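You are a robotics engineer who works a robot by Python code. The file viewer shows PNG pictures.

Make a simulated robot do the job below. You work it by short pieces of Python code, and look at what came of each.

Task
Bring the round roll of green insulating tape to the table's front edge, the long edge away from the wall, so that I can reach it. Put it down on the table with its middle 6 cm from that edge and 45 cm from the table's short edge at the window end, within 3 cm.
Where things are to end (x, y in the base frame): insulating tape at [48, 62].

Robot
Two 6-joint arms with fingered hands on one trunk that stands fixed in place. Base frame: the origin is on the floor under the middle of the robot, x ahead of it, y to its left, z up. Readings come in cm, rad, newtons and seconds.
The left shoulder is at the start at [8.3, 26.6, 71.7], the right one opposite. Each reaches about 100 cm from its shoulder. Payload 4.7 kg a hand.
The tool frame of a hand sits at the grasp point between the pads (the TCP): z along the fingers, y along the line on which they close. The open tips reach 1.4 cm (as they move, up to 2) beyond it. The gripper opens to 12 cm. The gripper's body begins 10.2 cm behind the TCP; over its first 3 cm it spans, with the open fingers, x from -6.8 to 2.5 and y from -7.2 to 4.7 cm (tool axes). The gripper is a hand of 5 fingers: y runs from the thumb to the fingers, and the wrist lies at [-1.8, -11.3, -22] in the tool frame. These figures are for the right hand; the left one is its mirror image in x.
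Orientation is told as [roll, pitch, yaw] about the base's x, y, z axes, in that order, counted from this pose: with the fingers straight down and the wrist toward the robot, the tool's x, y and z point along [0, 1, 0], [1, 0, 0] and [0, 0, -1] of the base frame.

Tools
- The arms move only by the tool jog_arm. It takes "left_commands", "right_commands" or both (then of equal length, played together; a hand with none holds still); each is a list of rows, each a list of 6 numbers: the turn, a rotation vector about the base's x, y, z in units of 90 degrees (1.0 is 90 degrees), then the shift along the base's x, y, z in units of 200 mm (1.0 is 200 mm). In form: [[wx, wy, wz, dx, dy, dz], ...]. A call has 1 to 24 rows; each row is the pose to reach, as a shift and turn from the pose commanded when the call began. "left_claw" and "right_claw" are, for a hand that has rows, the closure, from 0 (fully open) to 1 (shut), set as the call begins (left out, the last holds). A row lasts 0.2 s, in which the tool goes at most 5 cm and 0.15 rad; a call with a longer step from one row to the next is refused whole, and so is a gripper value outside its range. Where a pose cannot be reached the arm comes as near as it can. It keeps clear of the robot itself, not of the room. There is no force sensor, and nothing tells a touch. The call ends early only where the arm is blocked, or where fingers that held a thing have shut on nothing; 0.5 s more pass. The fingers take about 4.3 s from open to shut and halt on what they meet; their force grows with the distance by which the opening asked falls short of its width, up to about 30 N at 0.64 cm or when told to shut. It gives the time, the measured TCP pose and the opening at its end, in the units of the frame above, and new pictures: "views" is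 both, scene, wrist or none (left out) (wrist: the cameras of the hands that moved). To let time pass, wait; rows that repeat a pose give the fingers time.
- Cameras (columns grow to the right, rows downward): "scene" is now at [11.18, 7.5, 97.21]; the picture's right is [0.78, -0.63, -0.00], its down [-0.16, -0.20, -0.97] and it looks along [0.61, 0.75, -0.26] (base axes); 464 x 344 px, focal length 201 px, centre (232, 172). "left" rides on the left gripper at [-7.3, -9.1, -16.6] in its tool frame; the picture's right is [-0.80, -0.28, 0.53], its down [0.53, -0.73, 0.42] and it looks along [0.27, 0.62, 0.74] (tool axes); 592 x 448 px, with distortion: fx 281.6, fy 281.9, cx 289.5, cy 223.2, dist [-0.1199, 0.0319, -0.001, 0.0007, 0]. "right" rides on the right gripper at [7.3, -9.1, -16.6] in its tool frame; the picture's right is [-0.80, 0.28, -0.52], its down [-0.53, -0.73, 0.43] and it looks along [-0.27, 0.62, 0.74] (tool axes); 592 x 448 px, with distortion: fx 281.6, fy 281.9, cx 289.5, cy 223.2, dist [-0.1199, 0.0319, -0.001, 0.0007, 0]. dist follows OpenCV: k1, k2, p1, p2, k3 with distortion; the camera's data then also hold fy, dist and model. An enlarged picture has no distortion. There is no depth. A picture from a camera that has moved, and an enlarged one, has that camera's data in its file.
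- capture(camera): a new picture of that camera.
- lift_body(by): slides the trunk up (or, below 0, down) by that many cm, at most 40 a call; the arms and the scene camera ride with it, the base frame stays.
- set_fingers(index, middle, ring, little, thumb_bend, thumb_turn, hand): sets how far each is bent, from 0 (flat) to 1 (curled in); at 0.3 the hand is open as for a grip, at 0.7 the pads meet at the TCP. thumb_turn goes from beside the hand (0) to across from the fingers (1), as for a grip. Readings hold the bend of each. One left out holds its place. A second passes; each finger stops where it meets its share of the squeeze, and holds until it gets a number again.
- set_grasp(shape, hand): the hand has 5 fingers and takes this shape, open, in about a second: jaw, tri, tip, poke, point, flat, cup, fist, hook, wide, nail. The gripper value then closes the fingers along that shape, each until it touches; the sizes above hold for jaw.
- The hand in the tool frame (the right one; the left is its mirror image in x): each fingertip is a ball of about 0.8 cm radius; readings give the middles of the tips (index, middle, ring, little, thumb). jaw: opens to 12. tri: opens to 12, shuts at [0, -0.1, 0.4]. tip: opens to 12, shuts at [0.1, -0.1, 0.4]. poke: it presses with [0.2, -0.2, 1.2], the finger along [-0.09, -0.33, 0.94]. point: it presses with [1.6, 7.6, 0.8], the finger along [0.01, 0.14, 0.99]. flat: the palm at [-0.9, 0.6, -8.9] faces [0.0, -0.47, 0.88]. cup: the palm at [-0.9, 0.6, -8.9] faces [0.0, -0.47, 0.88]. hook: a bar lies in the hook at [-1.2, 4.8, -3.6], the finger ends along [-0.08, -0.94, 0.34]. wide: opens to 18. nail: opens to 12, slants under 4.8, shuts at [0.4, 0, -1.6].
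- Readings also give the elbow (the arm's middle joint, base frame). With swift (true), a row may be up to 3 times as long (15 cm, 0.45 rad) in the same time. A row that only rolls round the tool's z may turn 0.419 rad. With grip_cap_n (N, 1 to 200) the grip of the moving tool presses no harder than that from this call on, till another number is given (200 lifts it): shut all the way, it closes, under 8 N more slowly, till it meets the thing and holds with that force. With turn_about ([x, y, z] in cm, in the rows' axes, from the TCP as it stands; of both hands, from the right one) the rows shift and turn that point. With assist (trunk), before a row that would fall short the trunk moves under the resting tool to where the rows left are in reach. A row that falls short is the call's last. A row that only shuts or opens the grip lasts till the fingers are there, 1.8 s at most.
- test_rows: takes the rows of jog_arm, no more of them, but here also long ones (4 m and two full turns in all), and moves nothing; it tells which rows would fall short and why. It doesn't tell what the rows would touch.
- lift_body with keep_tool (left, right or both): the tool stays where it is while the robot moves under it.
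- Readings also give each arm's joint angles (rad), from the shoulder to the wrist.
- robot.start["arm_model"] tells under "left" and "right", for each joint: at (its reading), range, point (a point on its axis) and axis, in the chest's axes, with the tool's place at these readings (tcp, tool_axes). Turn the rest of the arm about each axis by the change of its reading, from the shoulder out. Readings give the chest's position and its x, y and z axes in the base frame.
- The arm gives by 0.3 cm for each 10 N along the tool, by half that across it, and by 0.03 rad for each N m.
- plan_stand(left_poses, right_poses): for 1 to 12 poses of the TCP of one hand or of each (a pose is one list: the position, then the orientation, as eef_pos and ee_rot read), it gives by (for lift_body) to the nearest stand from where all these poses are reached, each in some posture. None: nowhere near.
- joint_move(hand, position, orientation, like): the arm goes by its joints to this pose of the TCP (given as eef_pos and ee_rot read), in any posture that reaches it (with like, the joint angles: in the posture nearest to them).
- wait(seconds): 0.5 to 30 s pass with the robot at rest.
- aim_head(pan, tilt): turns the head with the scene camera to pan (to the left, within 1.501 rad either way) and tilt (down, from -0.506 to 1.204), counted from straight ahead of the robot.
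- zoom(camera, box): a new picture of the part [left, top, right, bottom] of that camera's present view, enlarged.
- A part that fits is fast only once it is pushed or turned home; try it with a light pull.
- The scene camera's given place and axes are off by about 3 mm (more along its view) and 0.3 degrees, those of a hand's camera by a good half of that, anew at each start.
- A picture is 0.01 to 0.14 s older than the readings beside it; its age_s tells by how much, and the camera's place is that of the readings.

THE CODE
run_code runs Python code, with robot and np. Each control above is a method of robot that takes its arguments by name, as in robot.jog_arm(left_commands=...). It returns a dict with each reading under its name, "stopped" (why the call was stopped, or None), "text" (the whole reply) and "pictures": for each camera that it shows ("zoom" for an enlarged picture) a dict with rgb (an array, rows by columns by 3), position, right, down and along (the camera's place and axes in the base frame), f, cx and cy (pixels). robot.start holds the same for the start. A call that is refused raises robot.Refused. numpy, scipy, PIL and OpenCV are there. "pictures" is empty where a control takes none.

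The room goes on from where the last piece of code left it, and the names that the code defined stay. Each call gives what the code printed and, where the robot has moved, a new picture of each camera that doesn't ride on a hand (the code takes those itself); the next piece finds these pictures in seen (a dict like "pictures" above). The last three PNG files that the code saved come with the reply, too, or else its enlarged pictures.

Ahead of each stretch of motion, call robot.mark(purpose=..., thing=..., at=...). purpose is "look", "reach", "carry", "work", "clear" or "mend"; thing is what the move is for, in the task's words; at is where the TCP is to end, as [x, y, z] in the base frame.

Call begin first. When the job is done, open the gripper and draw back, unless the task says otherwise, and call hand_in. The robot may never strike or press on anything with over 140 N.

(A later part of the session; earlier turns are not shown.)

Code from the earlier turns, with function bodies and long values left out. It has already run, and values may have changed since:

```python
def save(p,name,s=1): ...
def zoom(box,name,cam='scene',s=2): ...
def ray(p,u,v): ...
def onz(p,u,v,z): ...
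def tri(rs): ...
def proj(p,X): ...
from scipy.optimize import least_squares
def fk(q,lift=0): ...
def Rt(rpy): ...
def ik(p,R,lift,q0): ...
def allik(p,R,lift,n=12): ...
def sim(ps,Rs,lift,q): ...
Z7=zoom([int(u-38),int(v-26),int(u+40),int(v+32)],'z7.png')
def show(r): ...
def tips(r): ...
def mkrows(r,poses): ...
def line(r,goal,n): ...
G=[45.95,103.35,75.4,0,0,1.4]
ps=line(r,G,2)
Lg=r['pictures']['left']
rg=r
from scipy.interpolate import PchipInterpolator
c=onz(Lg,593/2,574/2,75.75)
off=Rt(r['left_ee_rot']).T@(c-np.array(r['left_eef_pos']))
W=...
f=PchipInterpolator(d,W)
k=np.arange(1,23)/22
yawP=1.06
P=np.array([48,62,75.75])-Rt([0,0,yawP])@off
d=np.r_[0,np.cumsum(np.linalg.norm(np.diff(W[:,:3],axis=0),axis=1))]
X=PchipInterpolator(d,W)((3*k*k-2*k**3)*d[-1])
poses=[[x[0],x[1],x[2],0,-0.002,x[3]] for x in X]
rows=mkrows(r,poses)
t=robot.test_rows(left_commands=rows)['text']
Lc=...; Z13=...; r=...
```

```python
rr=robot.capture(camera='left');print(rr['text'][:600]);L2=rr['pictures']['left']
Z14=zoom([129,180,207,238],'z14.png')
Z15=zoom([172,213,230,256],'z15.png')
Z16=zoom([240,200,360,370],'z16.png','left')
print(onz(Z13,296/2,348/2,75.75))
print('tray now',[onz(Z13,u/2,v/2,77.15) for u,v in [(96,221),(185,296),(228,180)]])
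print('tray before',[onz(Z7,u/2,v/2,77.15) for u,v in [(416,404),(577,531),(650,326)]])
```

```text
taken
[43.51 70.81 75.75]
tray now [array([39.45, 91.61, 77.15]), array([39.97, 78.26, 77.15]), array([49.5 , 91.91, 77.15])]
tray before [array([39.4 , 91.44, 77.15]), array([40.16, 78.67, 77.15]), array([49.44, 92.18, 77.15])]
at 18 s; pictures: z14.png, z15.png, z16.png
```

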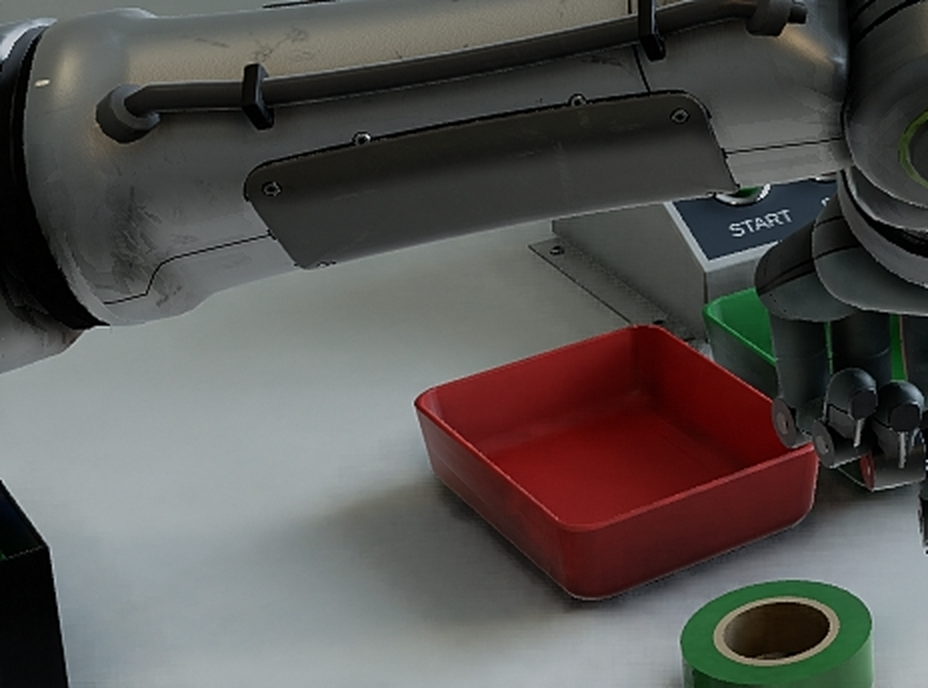

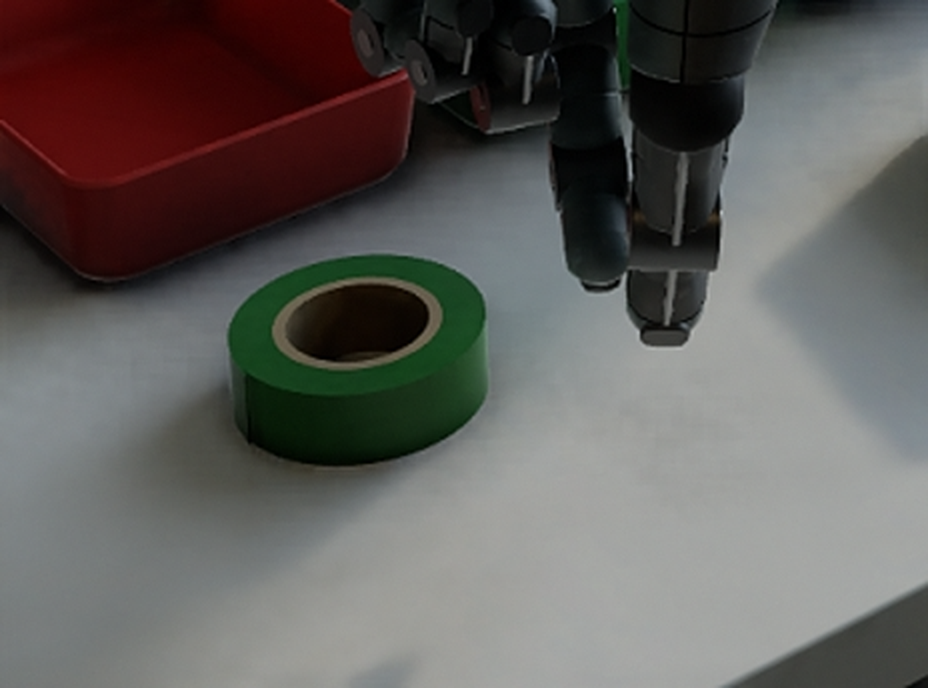

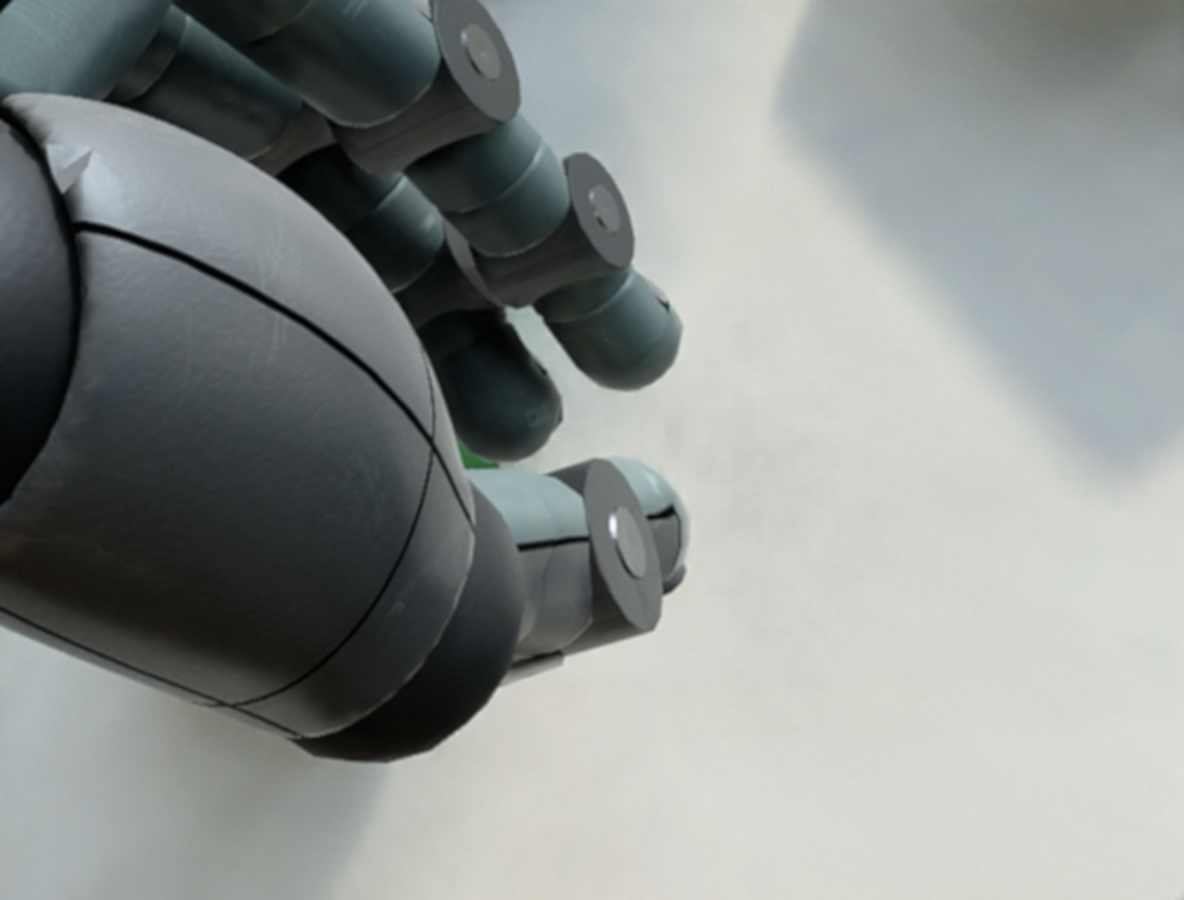

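```python
def intool(p,r,u,v,x):
    o,d=ray(p,u,v);R=Rt(r['left_ee_rot']);o=R.T@(o-np.array(r['left_eef_pos']));d=R.T@d
    return o+d*(x-o[0])/d[0]
print('thumb joint now-ish',intool(Lc,r,622/2,640/2,-1.1),r['left_fingertips'][4])
print('thumb joint at grasp',intool(Lg,rg,636/2,690/2,-1.1),rg['left_fingertips'][4])
print('index joint now-ish',intool(Lc,r,594/2,457/2,-2.0),r['left_fingertips'][0])
print('index joint at grasp',intool(Lg,rg,586/2,435/2,-1.95),rg['left_fingertips'][0])
R=Rt(r['left_ee_rot']);x,e=tri([ray(Z16,627/2,542/2),ray(Z15,720/2,237/2)]);print('thumb joint shut',R.T@(x-r['left_eef_pos']),e)
def circ(p,uv,z):
    pts=np.array([onz(p,u/2,v/2,z) for u,v in uv])
    s=least_squares(lambda x:np.linalg.norm(pts[:,:2]-x[:2],axis=1)-x[2],list(pts.mean(0)[:2])+[3]);return s.x,s.fun
print(circ(Z15,[(227,338),(380,254),(487,312),(335,395)],75.75))
print(circ(Z15,[(286,331),(368,284),(430,316),(345,362)],75.75))
C=np.array([43.55,70.75])
for yaw in (1.25,1.3,1.35,1.4,1.45,1.5):
    u=np.array([np.cos(yaw),np.sin(yaw)])
    sim([np.r_[C+2.8*u,z] for z in (78.5,75.4)],[Rt([0,0,yaw])]*2,22,r['left_joint angles'])
```

```text
thumb joint now-ish [-1.1  -3.69 -1.55] [0.02, -2.43, 0.31]
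thumb joint at grasp [-1.1  -5.25 -2.27] [0.02, -4.23, 0.38]
index joint now-ish [-2.    3.45 -0.43] [-1.07, 2.01, 0.5]
index joint at grasp [-1.95  4.36 -0.84] [-1.0, 3.24, 0.44]
thumb joint shut [-1.1  -2.7  -1.62] [np.float64(0.10911496475527274), np.float64(0.10911496475527138)]
(array([43.5 , 70.81,  3.1 ]), array([ 0.01, -0.01,  0.01, -0.01]))
(array([43.5 , 70.79,  1.72]), array([ 0.01, -0.01,  0.01, -0.01]))
[44.43 73.41 78.5 ] 1.83 [-0.16  1.92  0.    1.86  1.21 -1.39  1.64] [ 10.28  66.89 107.5 ]
[44.43 73.41 75.4 ] 1.31 [-0.25  1.92  0.    1.89  1.17 -1.3   1.7 ] [ 10.22  66.97 107.23]
[44.3  73.45 78.5 ] 1.57 [-0.16  1.92  0.    1.86  1.21 -1.41  1.68] [ 10.28  66.89 107.5 ]
[44.3  73.45 75.4 ] 1.05 [-0.25  1.92  0.    1.89  1.17 -1.32  1.75] [ 10.22  66.97 107.24]
[44.16 73.48 78.5 ] 1.31 [-0.16  1.92  0.    1.87  1.22 -1.43  1.73] [ 10.28  66.89 107.51]
[44.16 73.48 75.4 ] 0.78 [-0.25  1.92  0.    1.89  1.17 -1.35  1.79] [ 10.22  66.97 107.24]
[44.03 73.51 78.5 ] 1.04 [-0.16  1.92  0.    1.87  1.22 -1.45  1.77] [ 10.28  66.89 107.51]
[44.03 73.51 75.4 ] 0.52 [-0.25  1.92  0.    1.89  1.18 -1.37  1.83] [ 10.22  66.97 107.24]
[43.89 73.53 78.5 ] 0.77 [-0.16  1.92  0.    1.87  1.22 -1.47  1.81] [ 10.28  66.89 107.51]
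[43.89 73.53 75.4 ] 0.25 [-0.24  1.92  0.    1.89  1.19 -1.39  1.87] [ 10.22  66.97 107.25]
[43.75 73.54 78.5 ] 0.5 [-0.16  1.92  0.    1.87  1.23 -1.49  1.85] [ 10.28  66.89 107.52]
[43.75 73.54 75.4 ] 0.0 [-0.21  1.89  0.    1.9   1.18 -1.44  1.9 ] [  9.99  67.34 106.2 ]
at 18 s; pictures: none, as the robot has not moved
```

```python
print('PIP',intool(Lc,r,545/2,397/2,-2.0),intool(Lg,rg,538/2,381/2,-1.95))
C=np.array([43.6,70.72])
for yaw in (1.6,1.7,1.8):
    print(yaw);q=sim([np.r_[C,z] for z in (78.6,75.35)],[Rt([0,0,yaw])]*2,22,r['left_joint angles'])
for yaw in (1.15,1.2,1.25):
    print(yaw);q=sim([np.r_[48.1,62.4,z] for z in (75.35,80)],[Rt([0,0,yaw])]*2,22,r['left_joint angles'])
yG=1.7
W=np.array([r['left_eef_pos']+[r['left_ee_rot'][2]],[45.6,67.7,79.0,1.45],[C[0]+0.1,C[1]-0.15,78.3,yG-0.01],[C[0],C[1],76.6,yG],[C[0],C[1],75.4,yG]])
X=PchipInterpolator([-1,0,7,14,17,20,21],np.r_[W[:1],W,W[-1:]])(np.arange(1,21))
poses=[[x[0],x[1],x[2],0,0,x[3]] for x in X]
sim([np.array(p[:3]) for p in poses],[Rt(p[3:]) for p in poses],22,r['left_joint angles'])
rows=mkrows(r,poses);t=robot.test_rows(left_commands=rows)['text'];print(t)
```

```text
PIP [-2.    4.88 -3.06] [-1.95  5.35 -3.6 ]
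1.6
[43.6  70.72 78.6 ] 0.0 [ 0.05  1.74  0.    1.95  1.14 -1.81  1.92] [ 10.74  68.71 100.53]
[43.6  70.72 75.35] 0.0 [ 0.05  1.64  0.    1.96  1.05 -1.84  1.92] [10.9  69.18 96.62]
1.7
[43.6  70.72 78.6 ] 0.0 [ 0.16  1.62  0.    1.93  1.08 -1.99  1.94] [12.35 69.08 96.18]
[43.6  70.72 75.35] 0.0 [ 0.13  1.56  0.    1.94  1.01 -1.99  1.94] [12.33 69.18 93.31]
1.8
[43.6  70.72 78.6 ] 0.71 [ 0.16  1.62  0.    1.91  1.1  -2.01  2.02] [12.34 69.08 96.26]
[43.6  70.72 75.35] 0.68 [ 0.14  1.56  0.    1.92  1.03 -2.01  2.02] [12.38 69.17 93.33]
1.15
[48.1  62.4  75.35] 0.0 [ 0.21  1.47  0.    2.12  0.94 -1.87  1.6 ] [14.18 68.82 90.22]
[48.1 62.4 80. ] 0.0 [ 0.28  1.56  0.    2.1   1.04 -1.88  1.6 ] [14.39 68.91 94.25]
1.2
[48.1  62.4  75.35] 0.0 [ 0.24  1.44  0.    2.12  0.91 -1.94  1.62] [15.06 68.56 88.9 ]
[48.1 62.4 80. ] 0.0 [ 0.31  1.52  0.    2.1   1.02 -1.96  1.62] [15.45 68.74 92.7 ]
1.25
[48.1  62.4  75.35] 0.0 [ 0.27  1.4   0.    2.11  0.89 -2.    1.64] [15.95 68.25 87.7 ]
[48.1 62.4 80. ] 0.14 [ 0.33  1.49  0.    2.09  1.   -2.01  1.65] [16.09 68.6  91.85]
[47.78 64.31 79.15] 0.0 [ 0.2   1.62  0.    2.07  1.06 -1.78  1.62] [12.79 69.03 96.2 ]
[47.54 64.69 79.13] 0.0 [ 0.19  1.62  0.    2.06  1.06 -1.79  1.64] [12.74 69.04 96.27]
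[47.19 65.23 79.12] 0.0 [ 0.19  1.62  0.    2.06  1.06 -1.81  1.67] [12.67 69.04 96.36]
[46.78 65.87 79.09] 0.0 [ 0.19  1.63  0.    2.04  1.06 -1.83  1.7 ] [12.6  69.04 96.45]
[46.35 66.54 79.07] 0.0 [ 0.18  1.63  0.    2.03  1.06 -1.85  1.74] [12.54 69.04 96.5 ]
[45.94 67.17 79.03] 0.0 [ 0.18  1.63  0.    2.02  1.06 -1.87  1.77] [12.49 69.04 96.53]
[45.6 67.7 79. ] 0.0 [ 0.18  1.63  0.    2.01  1.07 -1.89  1.8 ] [12.46 69.05 96.52]
[45.28 68.18 78.96] 0.0 [ 0.17  1.63  0.    1.99  1.07 -1.91  1.82] [12.44 69.05 96.49]
[44.94 68.7  78.9 ] 0.0 [ 0.17  1.63  0.    1.98  1.07 -1.93  1.84] [12.43 69.06 96.42]
[44.6  69.21 78.83] 0.0 [ 0.17  1.63  0.    1.97  1.07 -1.94  1.87] [12.42 69.06 96.33]
[44.28 69.69 78.73] 0.0 [ 0.17  1.62  0.    1.96  1.07 -1.96  1.89] [12.42 69.07 96.22]
[44.01 70.1  78.62] 0.0 [ 0.17  1.62  0.    1.94  1.07 -1.97  1.91] [12.42 69.08 96.1 ]
[43.81 70.41 78.47] 0.0 [ 0.16  1.62  0.    1.94  1.07 -1.98  1.93] [12.41 69.09 95.97]
[43.7  70.57 78.3 ] 0.0 [ 0.16  1.62  0.    1.93  1.07 -1.99  1.93] [12.39 69.1  95.85]
[43.65 70.64 77.88] 0.0 [ 0.16  1.61  0.    1.93  1.06 -1.99  1.94] [12.37 69.12 95.54]
[43.61 70.7  77.21] 0.0 [ 0.15  1.6   0.    1.93  1.05 -1.99  1.94] [12.35 69.14 94.99]
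[43.6  70.72 76.6 ] 0.0 [ 0.14  1.58  0.    1.94  1.04 -1.99  1.94] [12.34 69.16 94.46]
[43.6  70.72 76.08] 0.0 [ 0.14  1.57  0.    1.94  1.02 -1.99  1.94] [12.33 69.17 93.99]
[43.6  70.72 75.61] 0.0 [ 0.13  1.56  0.    1.94  1.01 -1.99  1.94] [12.33 69.18 93.55]
[43.6  70.72 75.4 ] 0.0 [ 0.13  1.56  0.    1.94  1.01 -1.99  1.94] [12.33 69.18 93.36]
every row is in reach
left fingertips at the last pose, as now bent (base frame): [[44.7, 71.9, 74.9], [42.5, 71.6, 74.9], [40.9, 69.6, 82.0], [39.6, 69.2, 82.7], [44.0, 69.3, 75.0]]
at 18 s; pictures: scene
```

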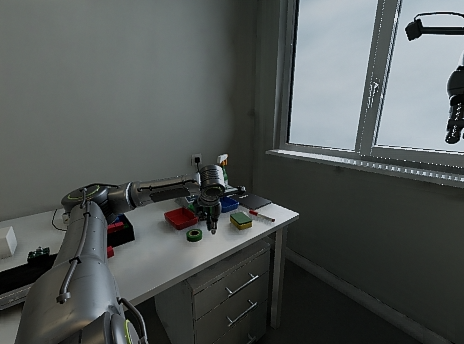

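```python
yG=1.65;C=np.array([43.62,70.8])
W=np.array([r['left_eef_pos']+[r['left_ee_rot'][2]],[45.6,67.7,79.0,1.43],[C[0]+0.1,C[1]-0.15,78.4,yG-0.01],[C[0],C[1],77.1,yG],[C[0],C[1],76.0,yG]])
X=PchipInterpolator([-1,0,7,14,17,20,21],np.r_[W[:1],W,W[-1:]])(np.arange(1,21))
poses=[[x[0],x[1],x[2],0,0,x[3]] for x in X]
rows=mkrows(r,poses);t=robot.test_rows(left_commands=rows)['text'];print(t)
if 'every row is in reach' in t:
    robot.mark(purpose="mend",thing="green insulating tape",at=[43.6,70.8,75.3])
    r=robot.jog_arm(left_commands=rows,left_claw=0.33,views='wrist');show(r);print(tips(r))
    L3=r['pictures']['left'];save(L3,'l.png',2)
    Z15=zoom([165,205,235,257],'z15.png')
    Z16=zoom([240,200,360,370],'z16.png','left')
```

```text
every row is in reach
left fingertips at the last pose, as now bent (base frame): [[44.7, 71.9, 75.5], [42.6, 71.7, 75.5], [40.9, 69.8, 82.6], [39.5, 69.5, 83.3], [43.9, 69.3, 75.6]]
stopped None
time_s 22.9
left_eef_pos [43.8, 70.75, 75.93]
left_ee_rot [0.002, 0.003, 1.653]
left_gripper_width 8.06
left_bend [0.43, 0.43, 0.95, 0.96, 0.44, 0.99]
left_fingertips [[-1.12, 4.8, 0.46], [1.02, 4.73, 0.51], [2.87, -0.84, -6.62], [4.26, -0.94, -7.32], [-0.03, -4.92, 0.4]]
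left_joint angles [0.101, 1.625, 0.0, 1.953, 1.059, -1.916, 1.937]
left_elbow [11.43, 69.22, 95.76]
chest position [0.47, 0.35, 93.25]
[[44.52 75.62 75.45]
 [42.39 75.38 75.41]
 [41.02 69.7  82.56]
 [39.64 69.49 83.26]
 [44.23 65.85 75.54]]
at 23 s; pictures: scene, l.png, z15.png, z16.png
```

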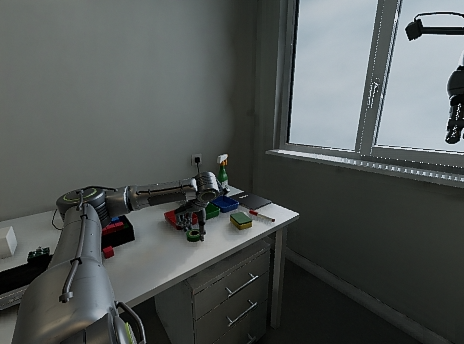

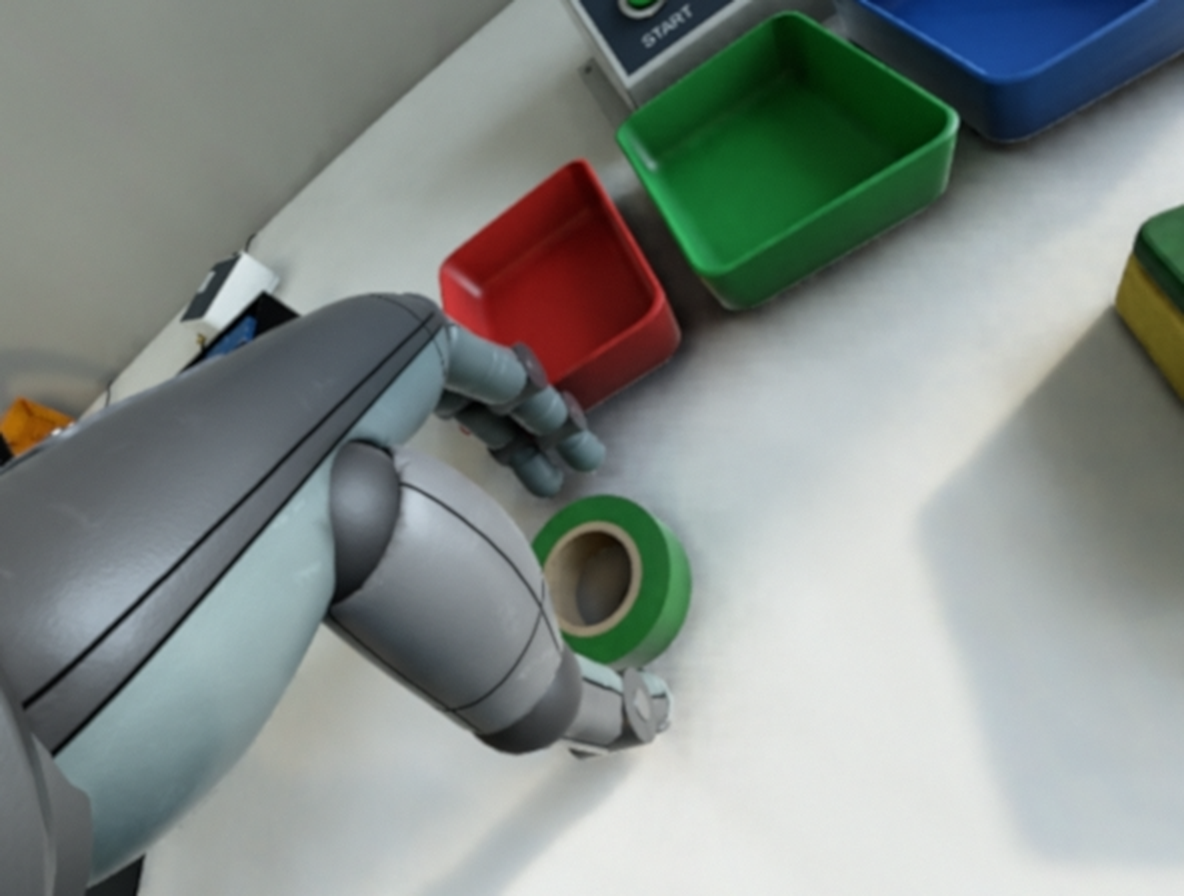

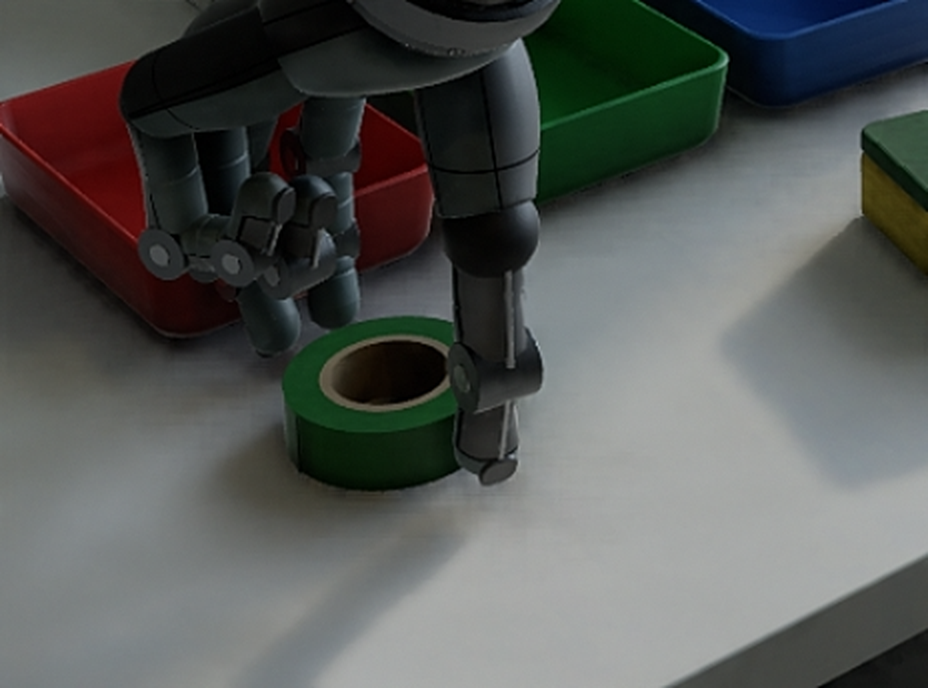

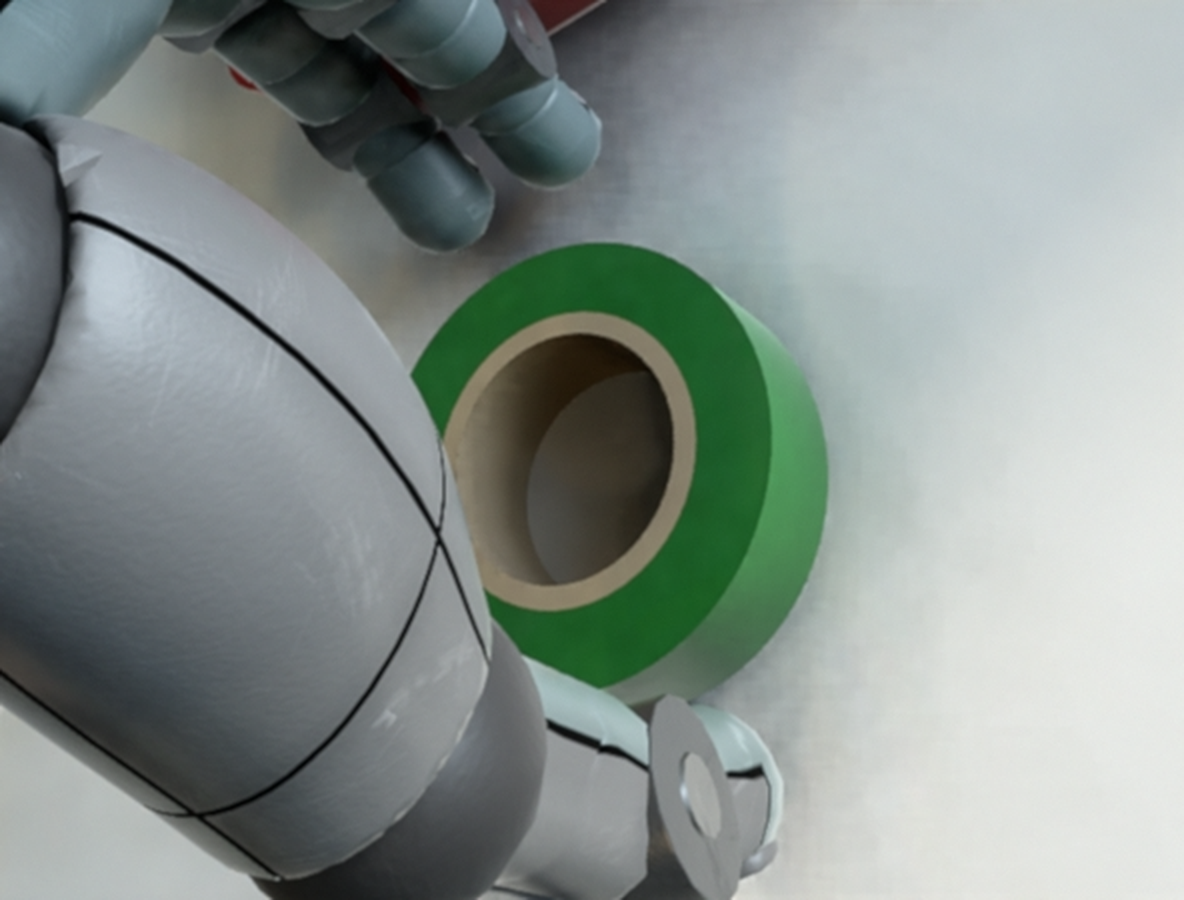

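```python
for z in (75.6,75.75,75.9):
    print(z,circ(Z16,[(605,242),(771,440),(415,372),(610,685),(720,290)],z),circ(Z16,[(585,311),(696,440),(550,611),(450,430)],z)[0],onz(Z15,391/2,372/2,z))
print(tri([ray(Z16,567/2,460/2),ray(Z15,391/2,372/2)]))
print(proj(Z16,tips(r))*2,proj(Z15,tips(r))*2)
```

```text
75.6 (array([43.58, 70.52,  3.12]), array([ 0.  , -0.03, -0.01,  0.01,  0.02])) [43.56 70.51  2.06] [43.64 71.   75.6 ]
75.75 (array([43.65, 70.45,  3.09]), array([ 0.  , -0.03, -0.01,  0.01,  0.02])) [43.64 70.43  2.04] [43.53 70.78 75.75]
75.9 (array([43.72, 70.37,  3.06]), array([ 0.  , -0.03, -0.01,  0.01,  0.02])) [43.71 70.36  2.02] [43.42 70.56 75.9 ]
(array([43.54, 70.49, 75.76]), [np.float64(0.1789624739599422), np.float64(0.17896247395993573)])
[[ 545.31  137.2 ]
 [ 441.71  211.51]
 [  39.5   456.1 ]
 [-108.29  510.61]
 [ 701.44  794.61]] [[343.45 302.11]
 [284.51 330.  ]
 [317.44 204.08]
 [274.11 199.53]
 [498.67 445.08]]
at 23 s; pictures: none, as the robot has not moved
```

```python
G=[43.68,70.75,75.28,0,0,1.65]
ps=line(r,G,2);rows=mkrows(r,ps+[ps[-1]]*6)
robot.mark(purpose="mend",thing="green insulating tape",at=G[:3])
r=robot.jog_arm(left_commands=rows,left_claw=0.57,grip_cap_n=6,views='wrist');show(r);print(tips(r))
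Lg2=r['pictures']['left'];save(Lg2,'l.png',2);rg2=r
Z15=zoom([165,205,235,257],'z15.png')
Z16=zoom([240,200,360,370],'z16.png','left')
```

```text
stopped None
time_s 24.9
left_eef_pos [43.61, 70.7, 75.41]
left_ee_rot [-0.003, -0.005, 1.645]
left_gripper_width 5.46
left_bend [0.52, 0.52, 1.0, 1.0, 0.52, 1.0]
left_fingertips [[-0.98, 3.53, 0.53], [1.05, 3.63, 0.51], [3.06, -0.68, -7.64], [4.34, -0.8, -8.28], [-0.03, -3.78, 0.26]]
left_joint angles [0.075, 1.632, 0.0, 1.965, 1.054, -1.89, 1.95]
left_elbow [11.23, 69.36, 96.21]
chest position [0.46, 0.35, 93.25]
[[44.33 74.3  74.9 ]
 [42.3  74.24 74.92]
 [40.59 69.76 83.04]
 [39.32 69.54 83.67]
 [43.92 66.93 75.13]]
at 25 s; pictures: scene, l.png, z15.png, z16.png
```

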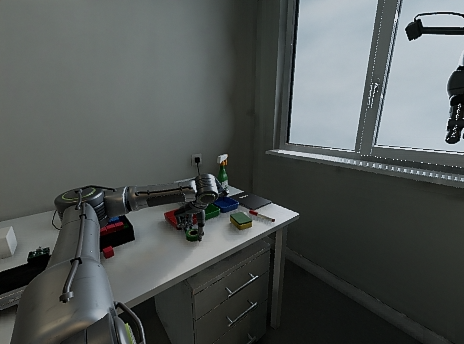

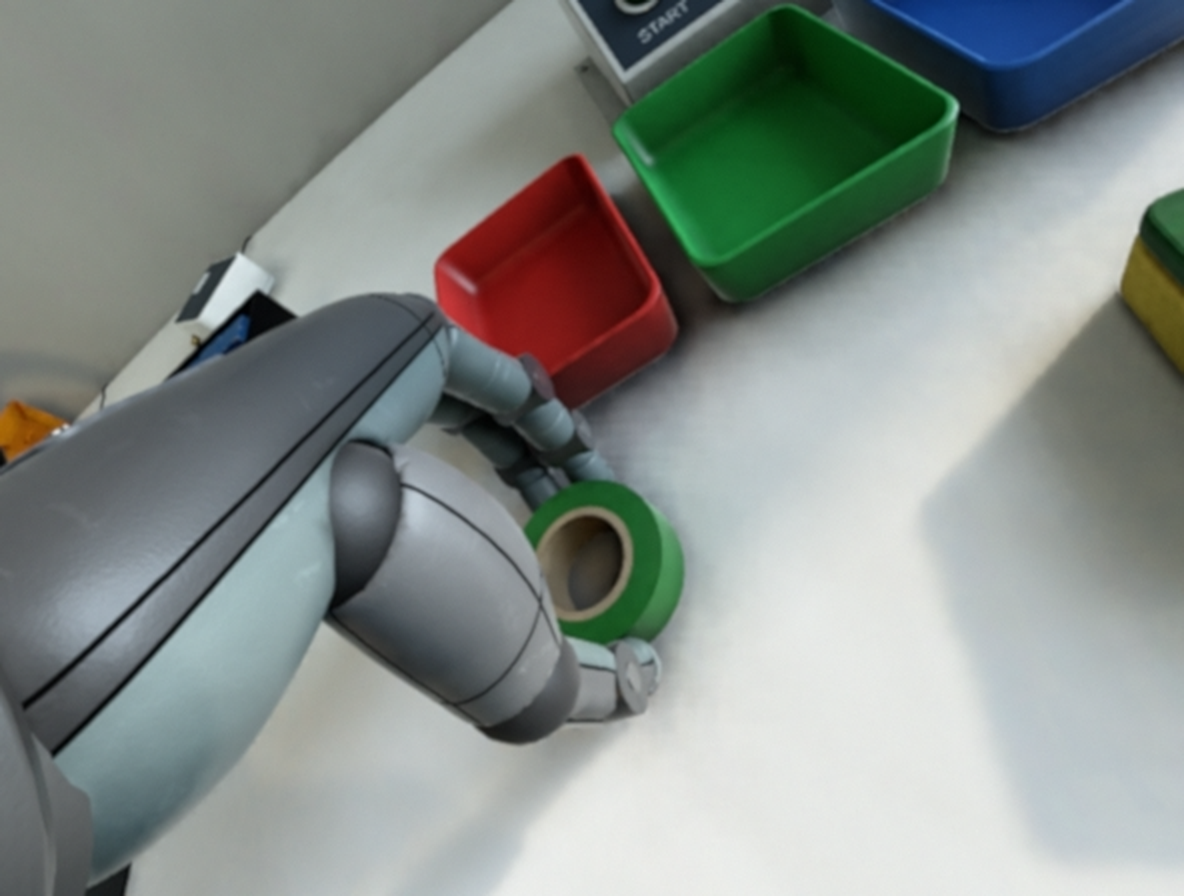

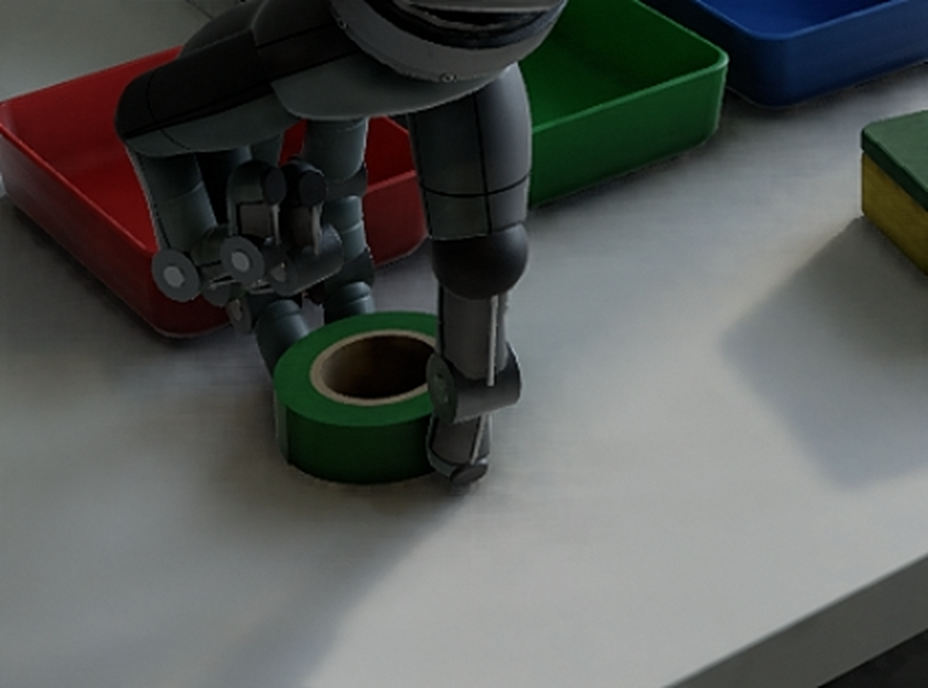

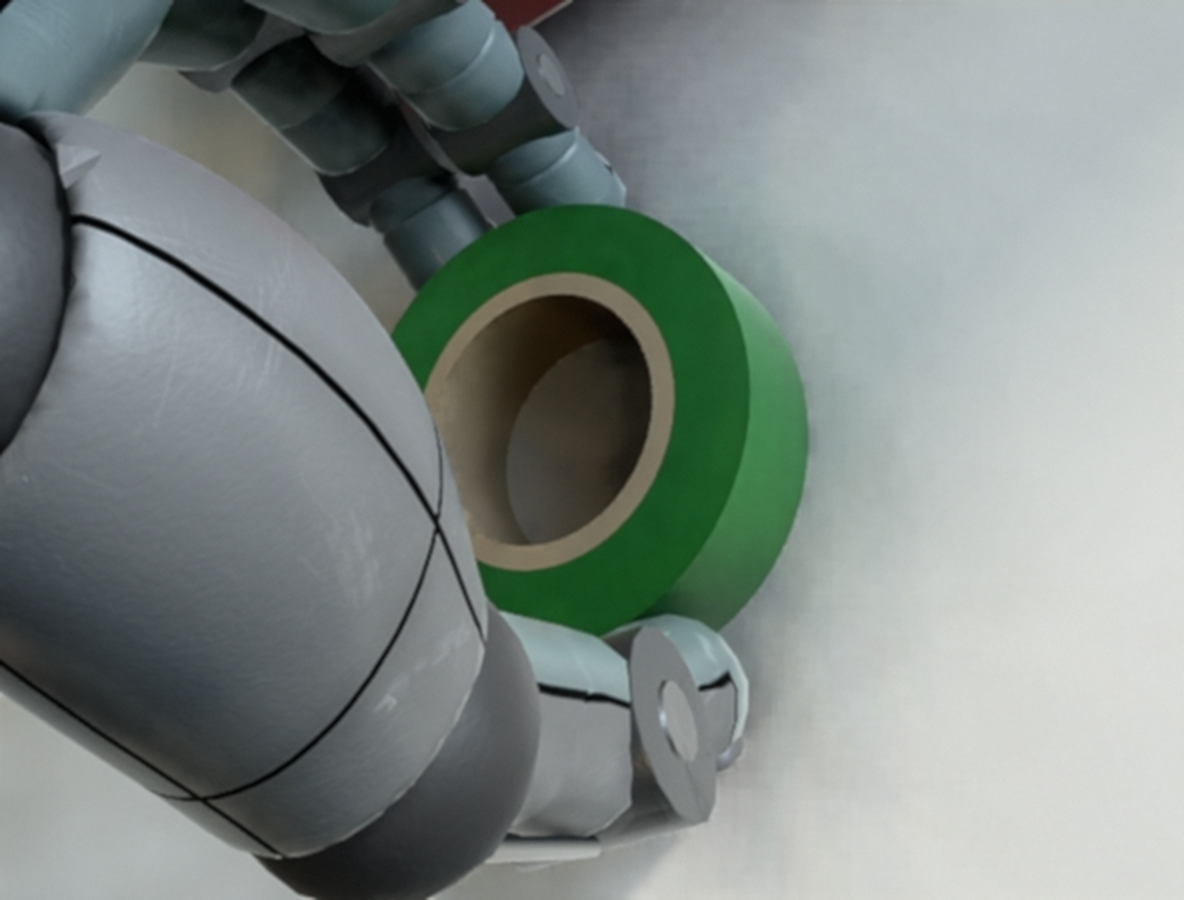

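```python
c=onz(Z16,546/2,421/2,75.75);off=Rt(r['left_ee_rot']).T@(c-np.array(r['left_eef_pos']));print(c,off)
yawP=1.08
P=np.array([48,62,75.75])-Rt([0,0,yawP])@off;print(P)
n=10
ps=line(r,[P[0],P[1],75.40,0,0,yawP],n)
for p,h in zip(ps,[0.4,0.8,1.0,1.1,1.1,1.1,0.9,0.6,0.25,0]): p[2]+=h
sim([np.array(p[:3]) for p in ps],[Rt(p[3:]) for p in ps],22,r['left_joint angles'])
rows=mkrows(r,ps);t=robot.test_rows(left_commands=rows)['text'];print(t)
if 'every row is in reach' in t:
    robot.mark(purpose="carry",thing="green insulating tape",at=[float(P[0]),float(P[1]),75.4])
    r=robot.jog_arm(left_commands=rows,views='wrist');show(r);print(tips(r))
    L4=r['pictures']['left'];save(L4,'l.png',2)
    Z15=zoom([180,205,250,257],'z15.png')
    Z16=zoom([240,200,360,370],'z16.png','left')
```

```text
[43.56 70.76 75.75] [ 0.05  0.07 -0.34]
[48.01 61.92 75.41]
[43.73 70.45 75.81] 0.0 [ 0.09  1.61  0.    1.96  1.04 -1.9   1.92] [11.53 69.2  95.41]
[44.07 69.79 76.21] 0.0 [ 0.1   1.62  0.    1.98  1.04 -1.89  1.9 ] [11.58 69.18 95.75]
[44.56 68.8  76.41] 0.0 [ 0.11  1.62  0.    2.    1.04 -1.87  1.87] [11.68 69.17 95.78]
[45.16 67.61 76.51] 0.0 [ 0.12  1.61  0.    2.03  1.03 -1.86  1.83] [11.84 69.17 95.59]
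[45.81 66.31 76.5 ] 0.0 [ 0.13  1.6   0.    2.06  1.02 -1.84  1.78] [12.06 69.17 95.17]
[46.46 65.01 76.5 ] 0.0 [ 0.14  1.59  0.    2.09  1.01 -1.82  1.72] [12.33 69.16 94.65]
[47.06 63.81 76.3 ] 0.0 [ 0.16  1.57  0.    2.11  1.   -1.81  1.67] [12.63 69.14 93.89]
[47.55 62.83 76.  ] 0.0 [ 0.17  1.55  0.    2.13  0.99 -1.79  1.63] [12.91 69.11 93.07]
[47.89 62.16 75.65] 0.0 [ 0.17  1.53  0.    2.14  0.97 -1.79  1.59] [13.12 69.07 92.34]
[48.01 61.92 75.4 ] 0.0 [ 0.17  1.52  0.    2.14  0.97 -1.78  1.58] [13.19 69.05 91.94]
every row is in reach
left fingertips at the last pose, as now bent (base frame): [[50.5, 64.7, 74.9], [48.7, 65.7, 74.9], [45.0, 62.8, 83.0], [43.8, 63.4, 83.7], [46.2, 58.7, 75.1]]
stopped None
time_s 27.3
left_eef_pos [48.0, 62.11, 75.43]
left_ee_rot [0.0, 0.001, 1.081]
left_gripper_width 5.46
left_bend [0.52, 0.52, 1.0, 1.0, 0.52, 1.0]
left_fingertips [[-0.98, 3.53, 0.53], [1.05, 3.63, 0.51], [2.97, -0.54, -7.86], [4.37, -0.68, -8.34], [-0.03, -3.78, 0.26]]
left_joint angles [0.169, 1.543, 0.0, 2.147, 0.983, -1.777, 1.599]
left_elbow [12.94, 69.0, 92.59]
chest position [0.48, 0.35, 93.25]
[[50.53 64.76 74.9 ]
 [48.78 65.81 74.92]
 [45.13 63.04 83.29]
 [43.83 63.57 83.77]
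 [46.25 58.76 75.17]]
at 27 s; pictures: scene, l.png, z15.png, z16.png
```

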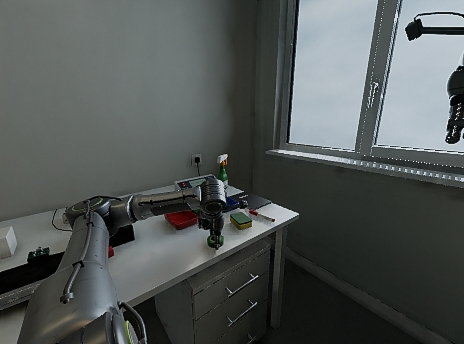

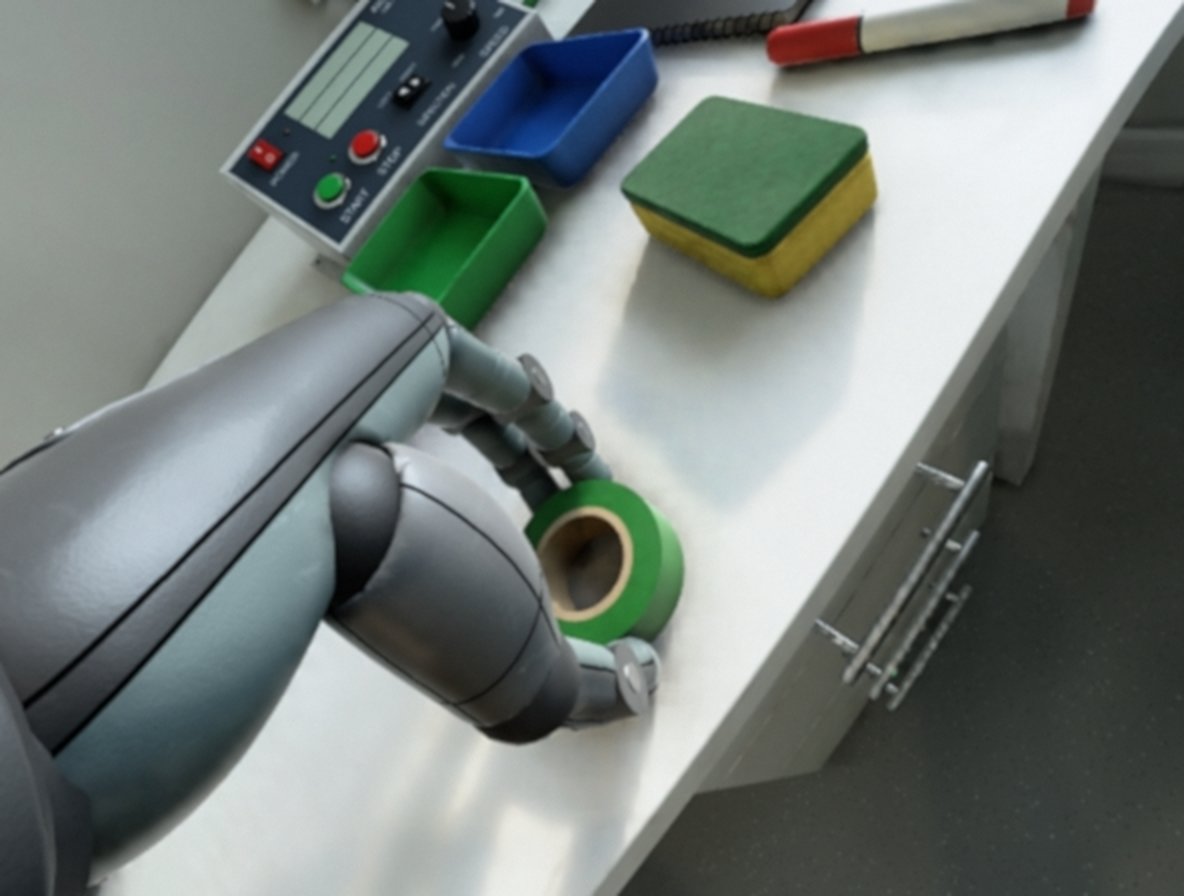

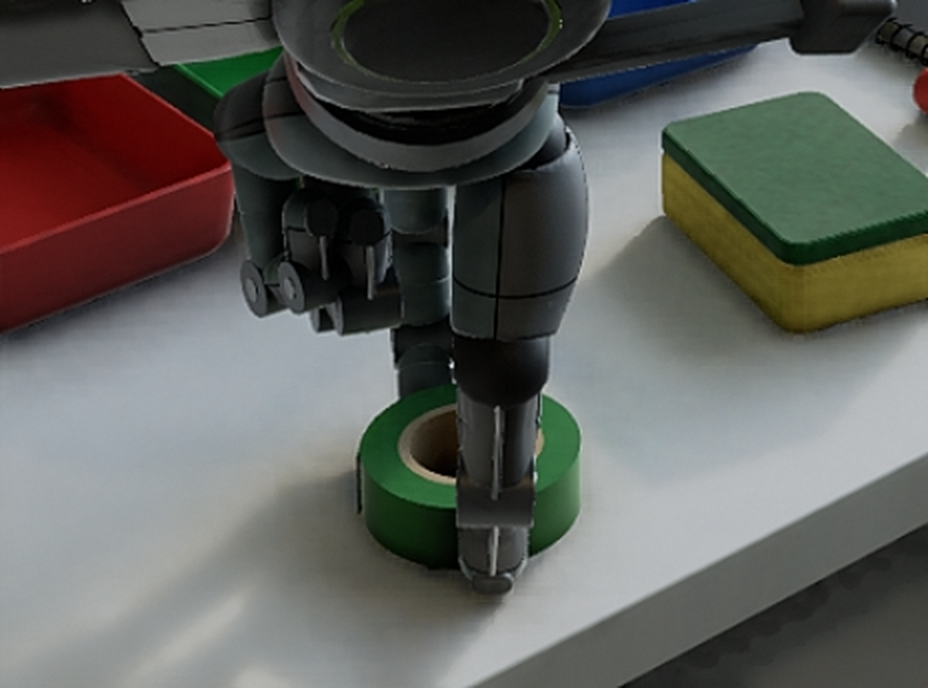

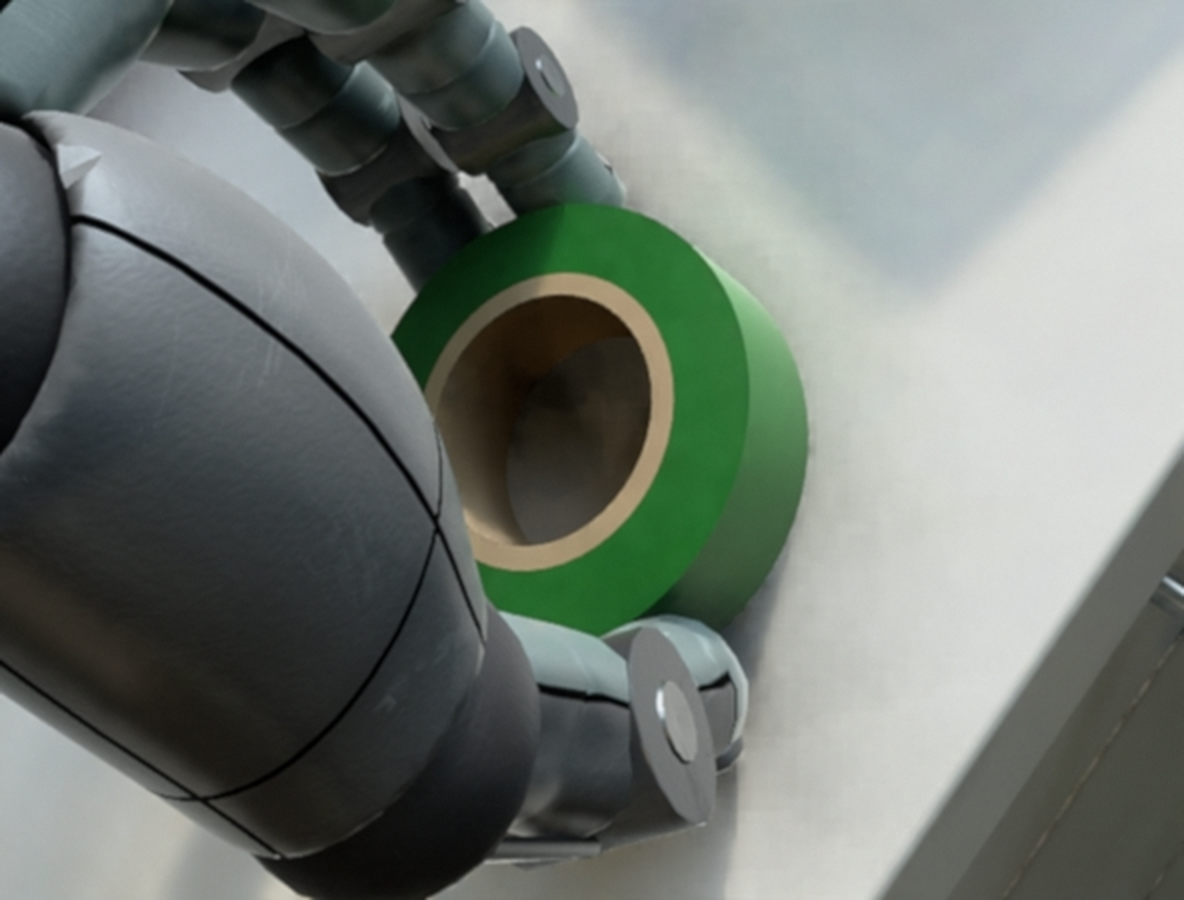

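```python
a=r['left_eef_pos']+[r['left_ee_rot'][2]]
W=np.array([a,[48,62.0,79.5,1.08],[48,59,85,0.99],[48,50,90,0.72]])
X=PchipInterpolator([-1,0,4,7,13,14],np.r_[W[:1],W,W[-1:]])(np.arange(1,14))
ps=[r['left_eef_pos']+r['left_ee_rot']]*4+[[x[0],x[1],x[2],0,0,x[3]] for x in X]
sim([np.array(p[:3]) for p in ps[3:]],[Rt(p[3:]) for p in ps[3:]],22,r['left_joint angles'])
rows=mkrows(r,ps);t=robot.test_rows(left_commands=rows)['text'];print(t)
if 'every row is in reach' in t:
    robot.mark(purpose="clear",thing="green insulating tape",at=[48,50,90])
    r=robot.jog_arm(left_commands=rows,left_claw=0.0,views='wrist');show(r)
    L5=r['pictures']['left'];save(L5,'l.png',2)
    Z17=zoom([180,210,250,262],'z17.png')
    Z18=zoom([70,140,310,318],'z18.png')
```

```text
[48.   62.11 75.43] 0.0 [ 0.17  1.53  0.    2.14  0.97 -1.77  1.58] [13.05 69.08 92.24]
[48.   62.1  75.82] 0.0 [ 0.17  1.54  0.    2.13  0.98 -1.77  1.58] [13.06 69.09 92.63]
[48.   62.08 76.8 ] 0.0 [ 0.18  1.56  0.    2.13  1.   -1.77  1.59] [13.07 69.09 93.63]
[48.   62.05 78.12] 0.0 [ 0.2   1.59  0.    2.13  1.04 -1.77  1.59] [13.08 69.07 94.89]
[48.  62.  79.5] 0.0 [ 0.22  1.61  0.    2.12  1.07 -1.77  1.58] [13.1  69.01 96.1 ]
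[48.   61.46 81.25] 0.0 [ 0.25  1.64  0.    2.12  1.11 -1.78  1.57] [13.26 68.9  97.29]
[48.   60.29 83.34] 0.0 [ 0.31  1.65  0.    2.14  1.15 -1.81  1.55] [13.73 68.76 98.11]
[48. 59. 85.] 0.0 [ 0.37  1.64  0.    2.15  1.17 -1.85  1.52] [14.47 68.65 98.19]
[48.   57.52 86.2 ] 0.0 [ 0.44  1.62  0.    2.17  1.19 -1.89  1.5 ] [15.52 68.54 97.69]
[48.   55.62 87.36] 0.0 [ 0.51  1.57  0.    2.2   1.21 -1.95  1.47] [17.11 68.32 96.78]
[48.   53.62 88.4 ] 0.05 [ 0.58  1.53  0.    2.22  1.23 -2.01  1.44] [18.84 67.98 95.97]
[48.   51.81 89.24] 0.36 [ 0.62  1.52  0.    2.25  1.26 -2.01  1.43] [19.52 67.81 96.1 ]
[48.  50.5 89.8] 0.58 [ 0.65  1.51  0.    2.26  1.29 -2.01  1.42] [20.06 67.66 96.14]
[48. 50. 90.] 0.67 [ 0.66  1.51  0.    2.27  1.29 -2.01  1.42] [20.29 67.59 96.15]
left hand would fall short: row 15, 16, 17 (row 15: joint 5 at its end (1 is at the shoulder); short by 2.1 cm and 0.052 rad; another posture of the arm reaches the last pose; with assist the robot looks for a place from which the rows are in reach)
left fingertips at the last pose, as now bent (base frame): [[51.3, 51.5, 89.5], [50.0, 53.1, 89.5], [45.7, 51.9, 97.8], [44.6, 52.8, 98.4], [45.2, 47.4, 89.7]]
at 27 s; pictures: scene
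```

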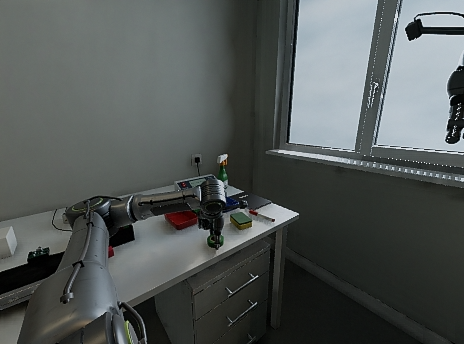

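```python
W=np.array([a,[48,62.0,79.5,1.08],[48,59,85,0.96],[48,50.5,90,0.57]])
X=PchipInterpolator([-1,0,4,7,13,14],np.r_[W[:1],W,W[-1:]])(np.arange(1,14))
ps=[r['left_eef_pos']+r['left_ee_rot']]*4+[[x[0],x[1],x[2],0,0,x[3]] for x in X]
sim([np.array(p[:3]) for p in ps[8:]],[Rt(p[3:]) for p in ps[8:]],22,r['left_joint angles'])
rows=mkrows(r,ps);t=robot.test_rows(left_commands=rows)['text'];print(t)
if 'every row is in reach' in t:
    robot.mark(purpose="clear",thing="green insulating tape",at=[48,50.5,90])
    r=robot.jog_arm(left_commands=rows,left_claw=0.0,views='wrist');show(r)
    L5=r['pictures']['left'];save(L5,'l.png',2)
    Z17=zoom([180,210,250,262],'z17.png')
    Z18=zoom([70,140,310,318],'z18.png')
```

```text
[48.   61.45 81.25] 0.0 [ 0.25  1.64  0.    2.12  1.11 -1.77  1.57] [13.15 68.89 97.49]
[48.   60.28 83.34] 0.0 [ 0.29  1.67  0.    2.14  1.16 -1.77  1.54] [13.31 68.72 98.84]
[48. 59. 85.] 0.0 [ 0.34  1.68  0.    2.15  1.19 -1.78  1.51] [13.6  68.6  99.55]
[48.   57.57 86.2 ] 0.0 [ 0.38  1.68  0.    2.17  1.22 -1.79  1.47] [13.95 68.51 99.85]
[48.   55.77 87.36] 0.0 [ 0.44  1.67  0.    2.19  1.26 -1.79  1.43] [14.53 68.43 99.87]
[48.   53.89 88.4 ] 0.0 [ 0.49  1.65  0.    2.21  1.29 -1.8   1.38] [15.38 68.35 99.55]
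[48.   52.19 89.24] 0.0 [ 0.55  1.63  0.    2.23  1.31 -1.82  1.33] [16.37 68.24 99.06]
[48.   50.97 89.8 ] 0.0 [ 0.59  1.61  0.    2.24  1.33 -1.83  1.3 ] [17.21 68.13 98.63]
[48.  50.5 90. ] 0.0 [ 0.6   1.6   0.    2.25  1.34 -1.84  1.28] [17.56 68.08 98.46]
every row is in reach
left fingertips at the last pose, as now bent (base frame): [[51.5, 51.5, 89.5], [50.4, 53.3, 89.5], [46.0, 52.7, 97.8], [45.0, 53.8, 98.4], [44.8, 48.4, 89.7]]
stopped None
time_s 32.9
left_eef_pos [47.99, 50.6, 89.94]
left_ee_rot [0.005, 0.0, 0.57]
left_gripper_width 11.57
left_bend [0.3, 0.3, 0.95, 0.96, 0.33, 0.97]
left_fingertips [[-1.1, 6.85, 0.35], [0.99, 6.87, 0.53], [2.98, -0.72, -6.59], [4.31, -0.93, -7.38], [-0.03, -6.91, 0.22]]
left_joint angles [0.621, 1.593, 0.0, 2.257, 1.342, -1.862, 1.292]
left_elbow [17.67, 68.06, 98.37]
chest position [0.49, 0.32, 93.25]
at 33 s; pictures: scene, l.png, z17.png, z18.png
```

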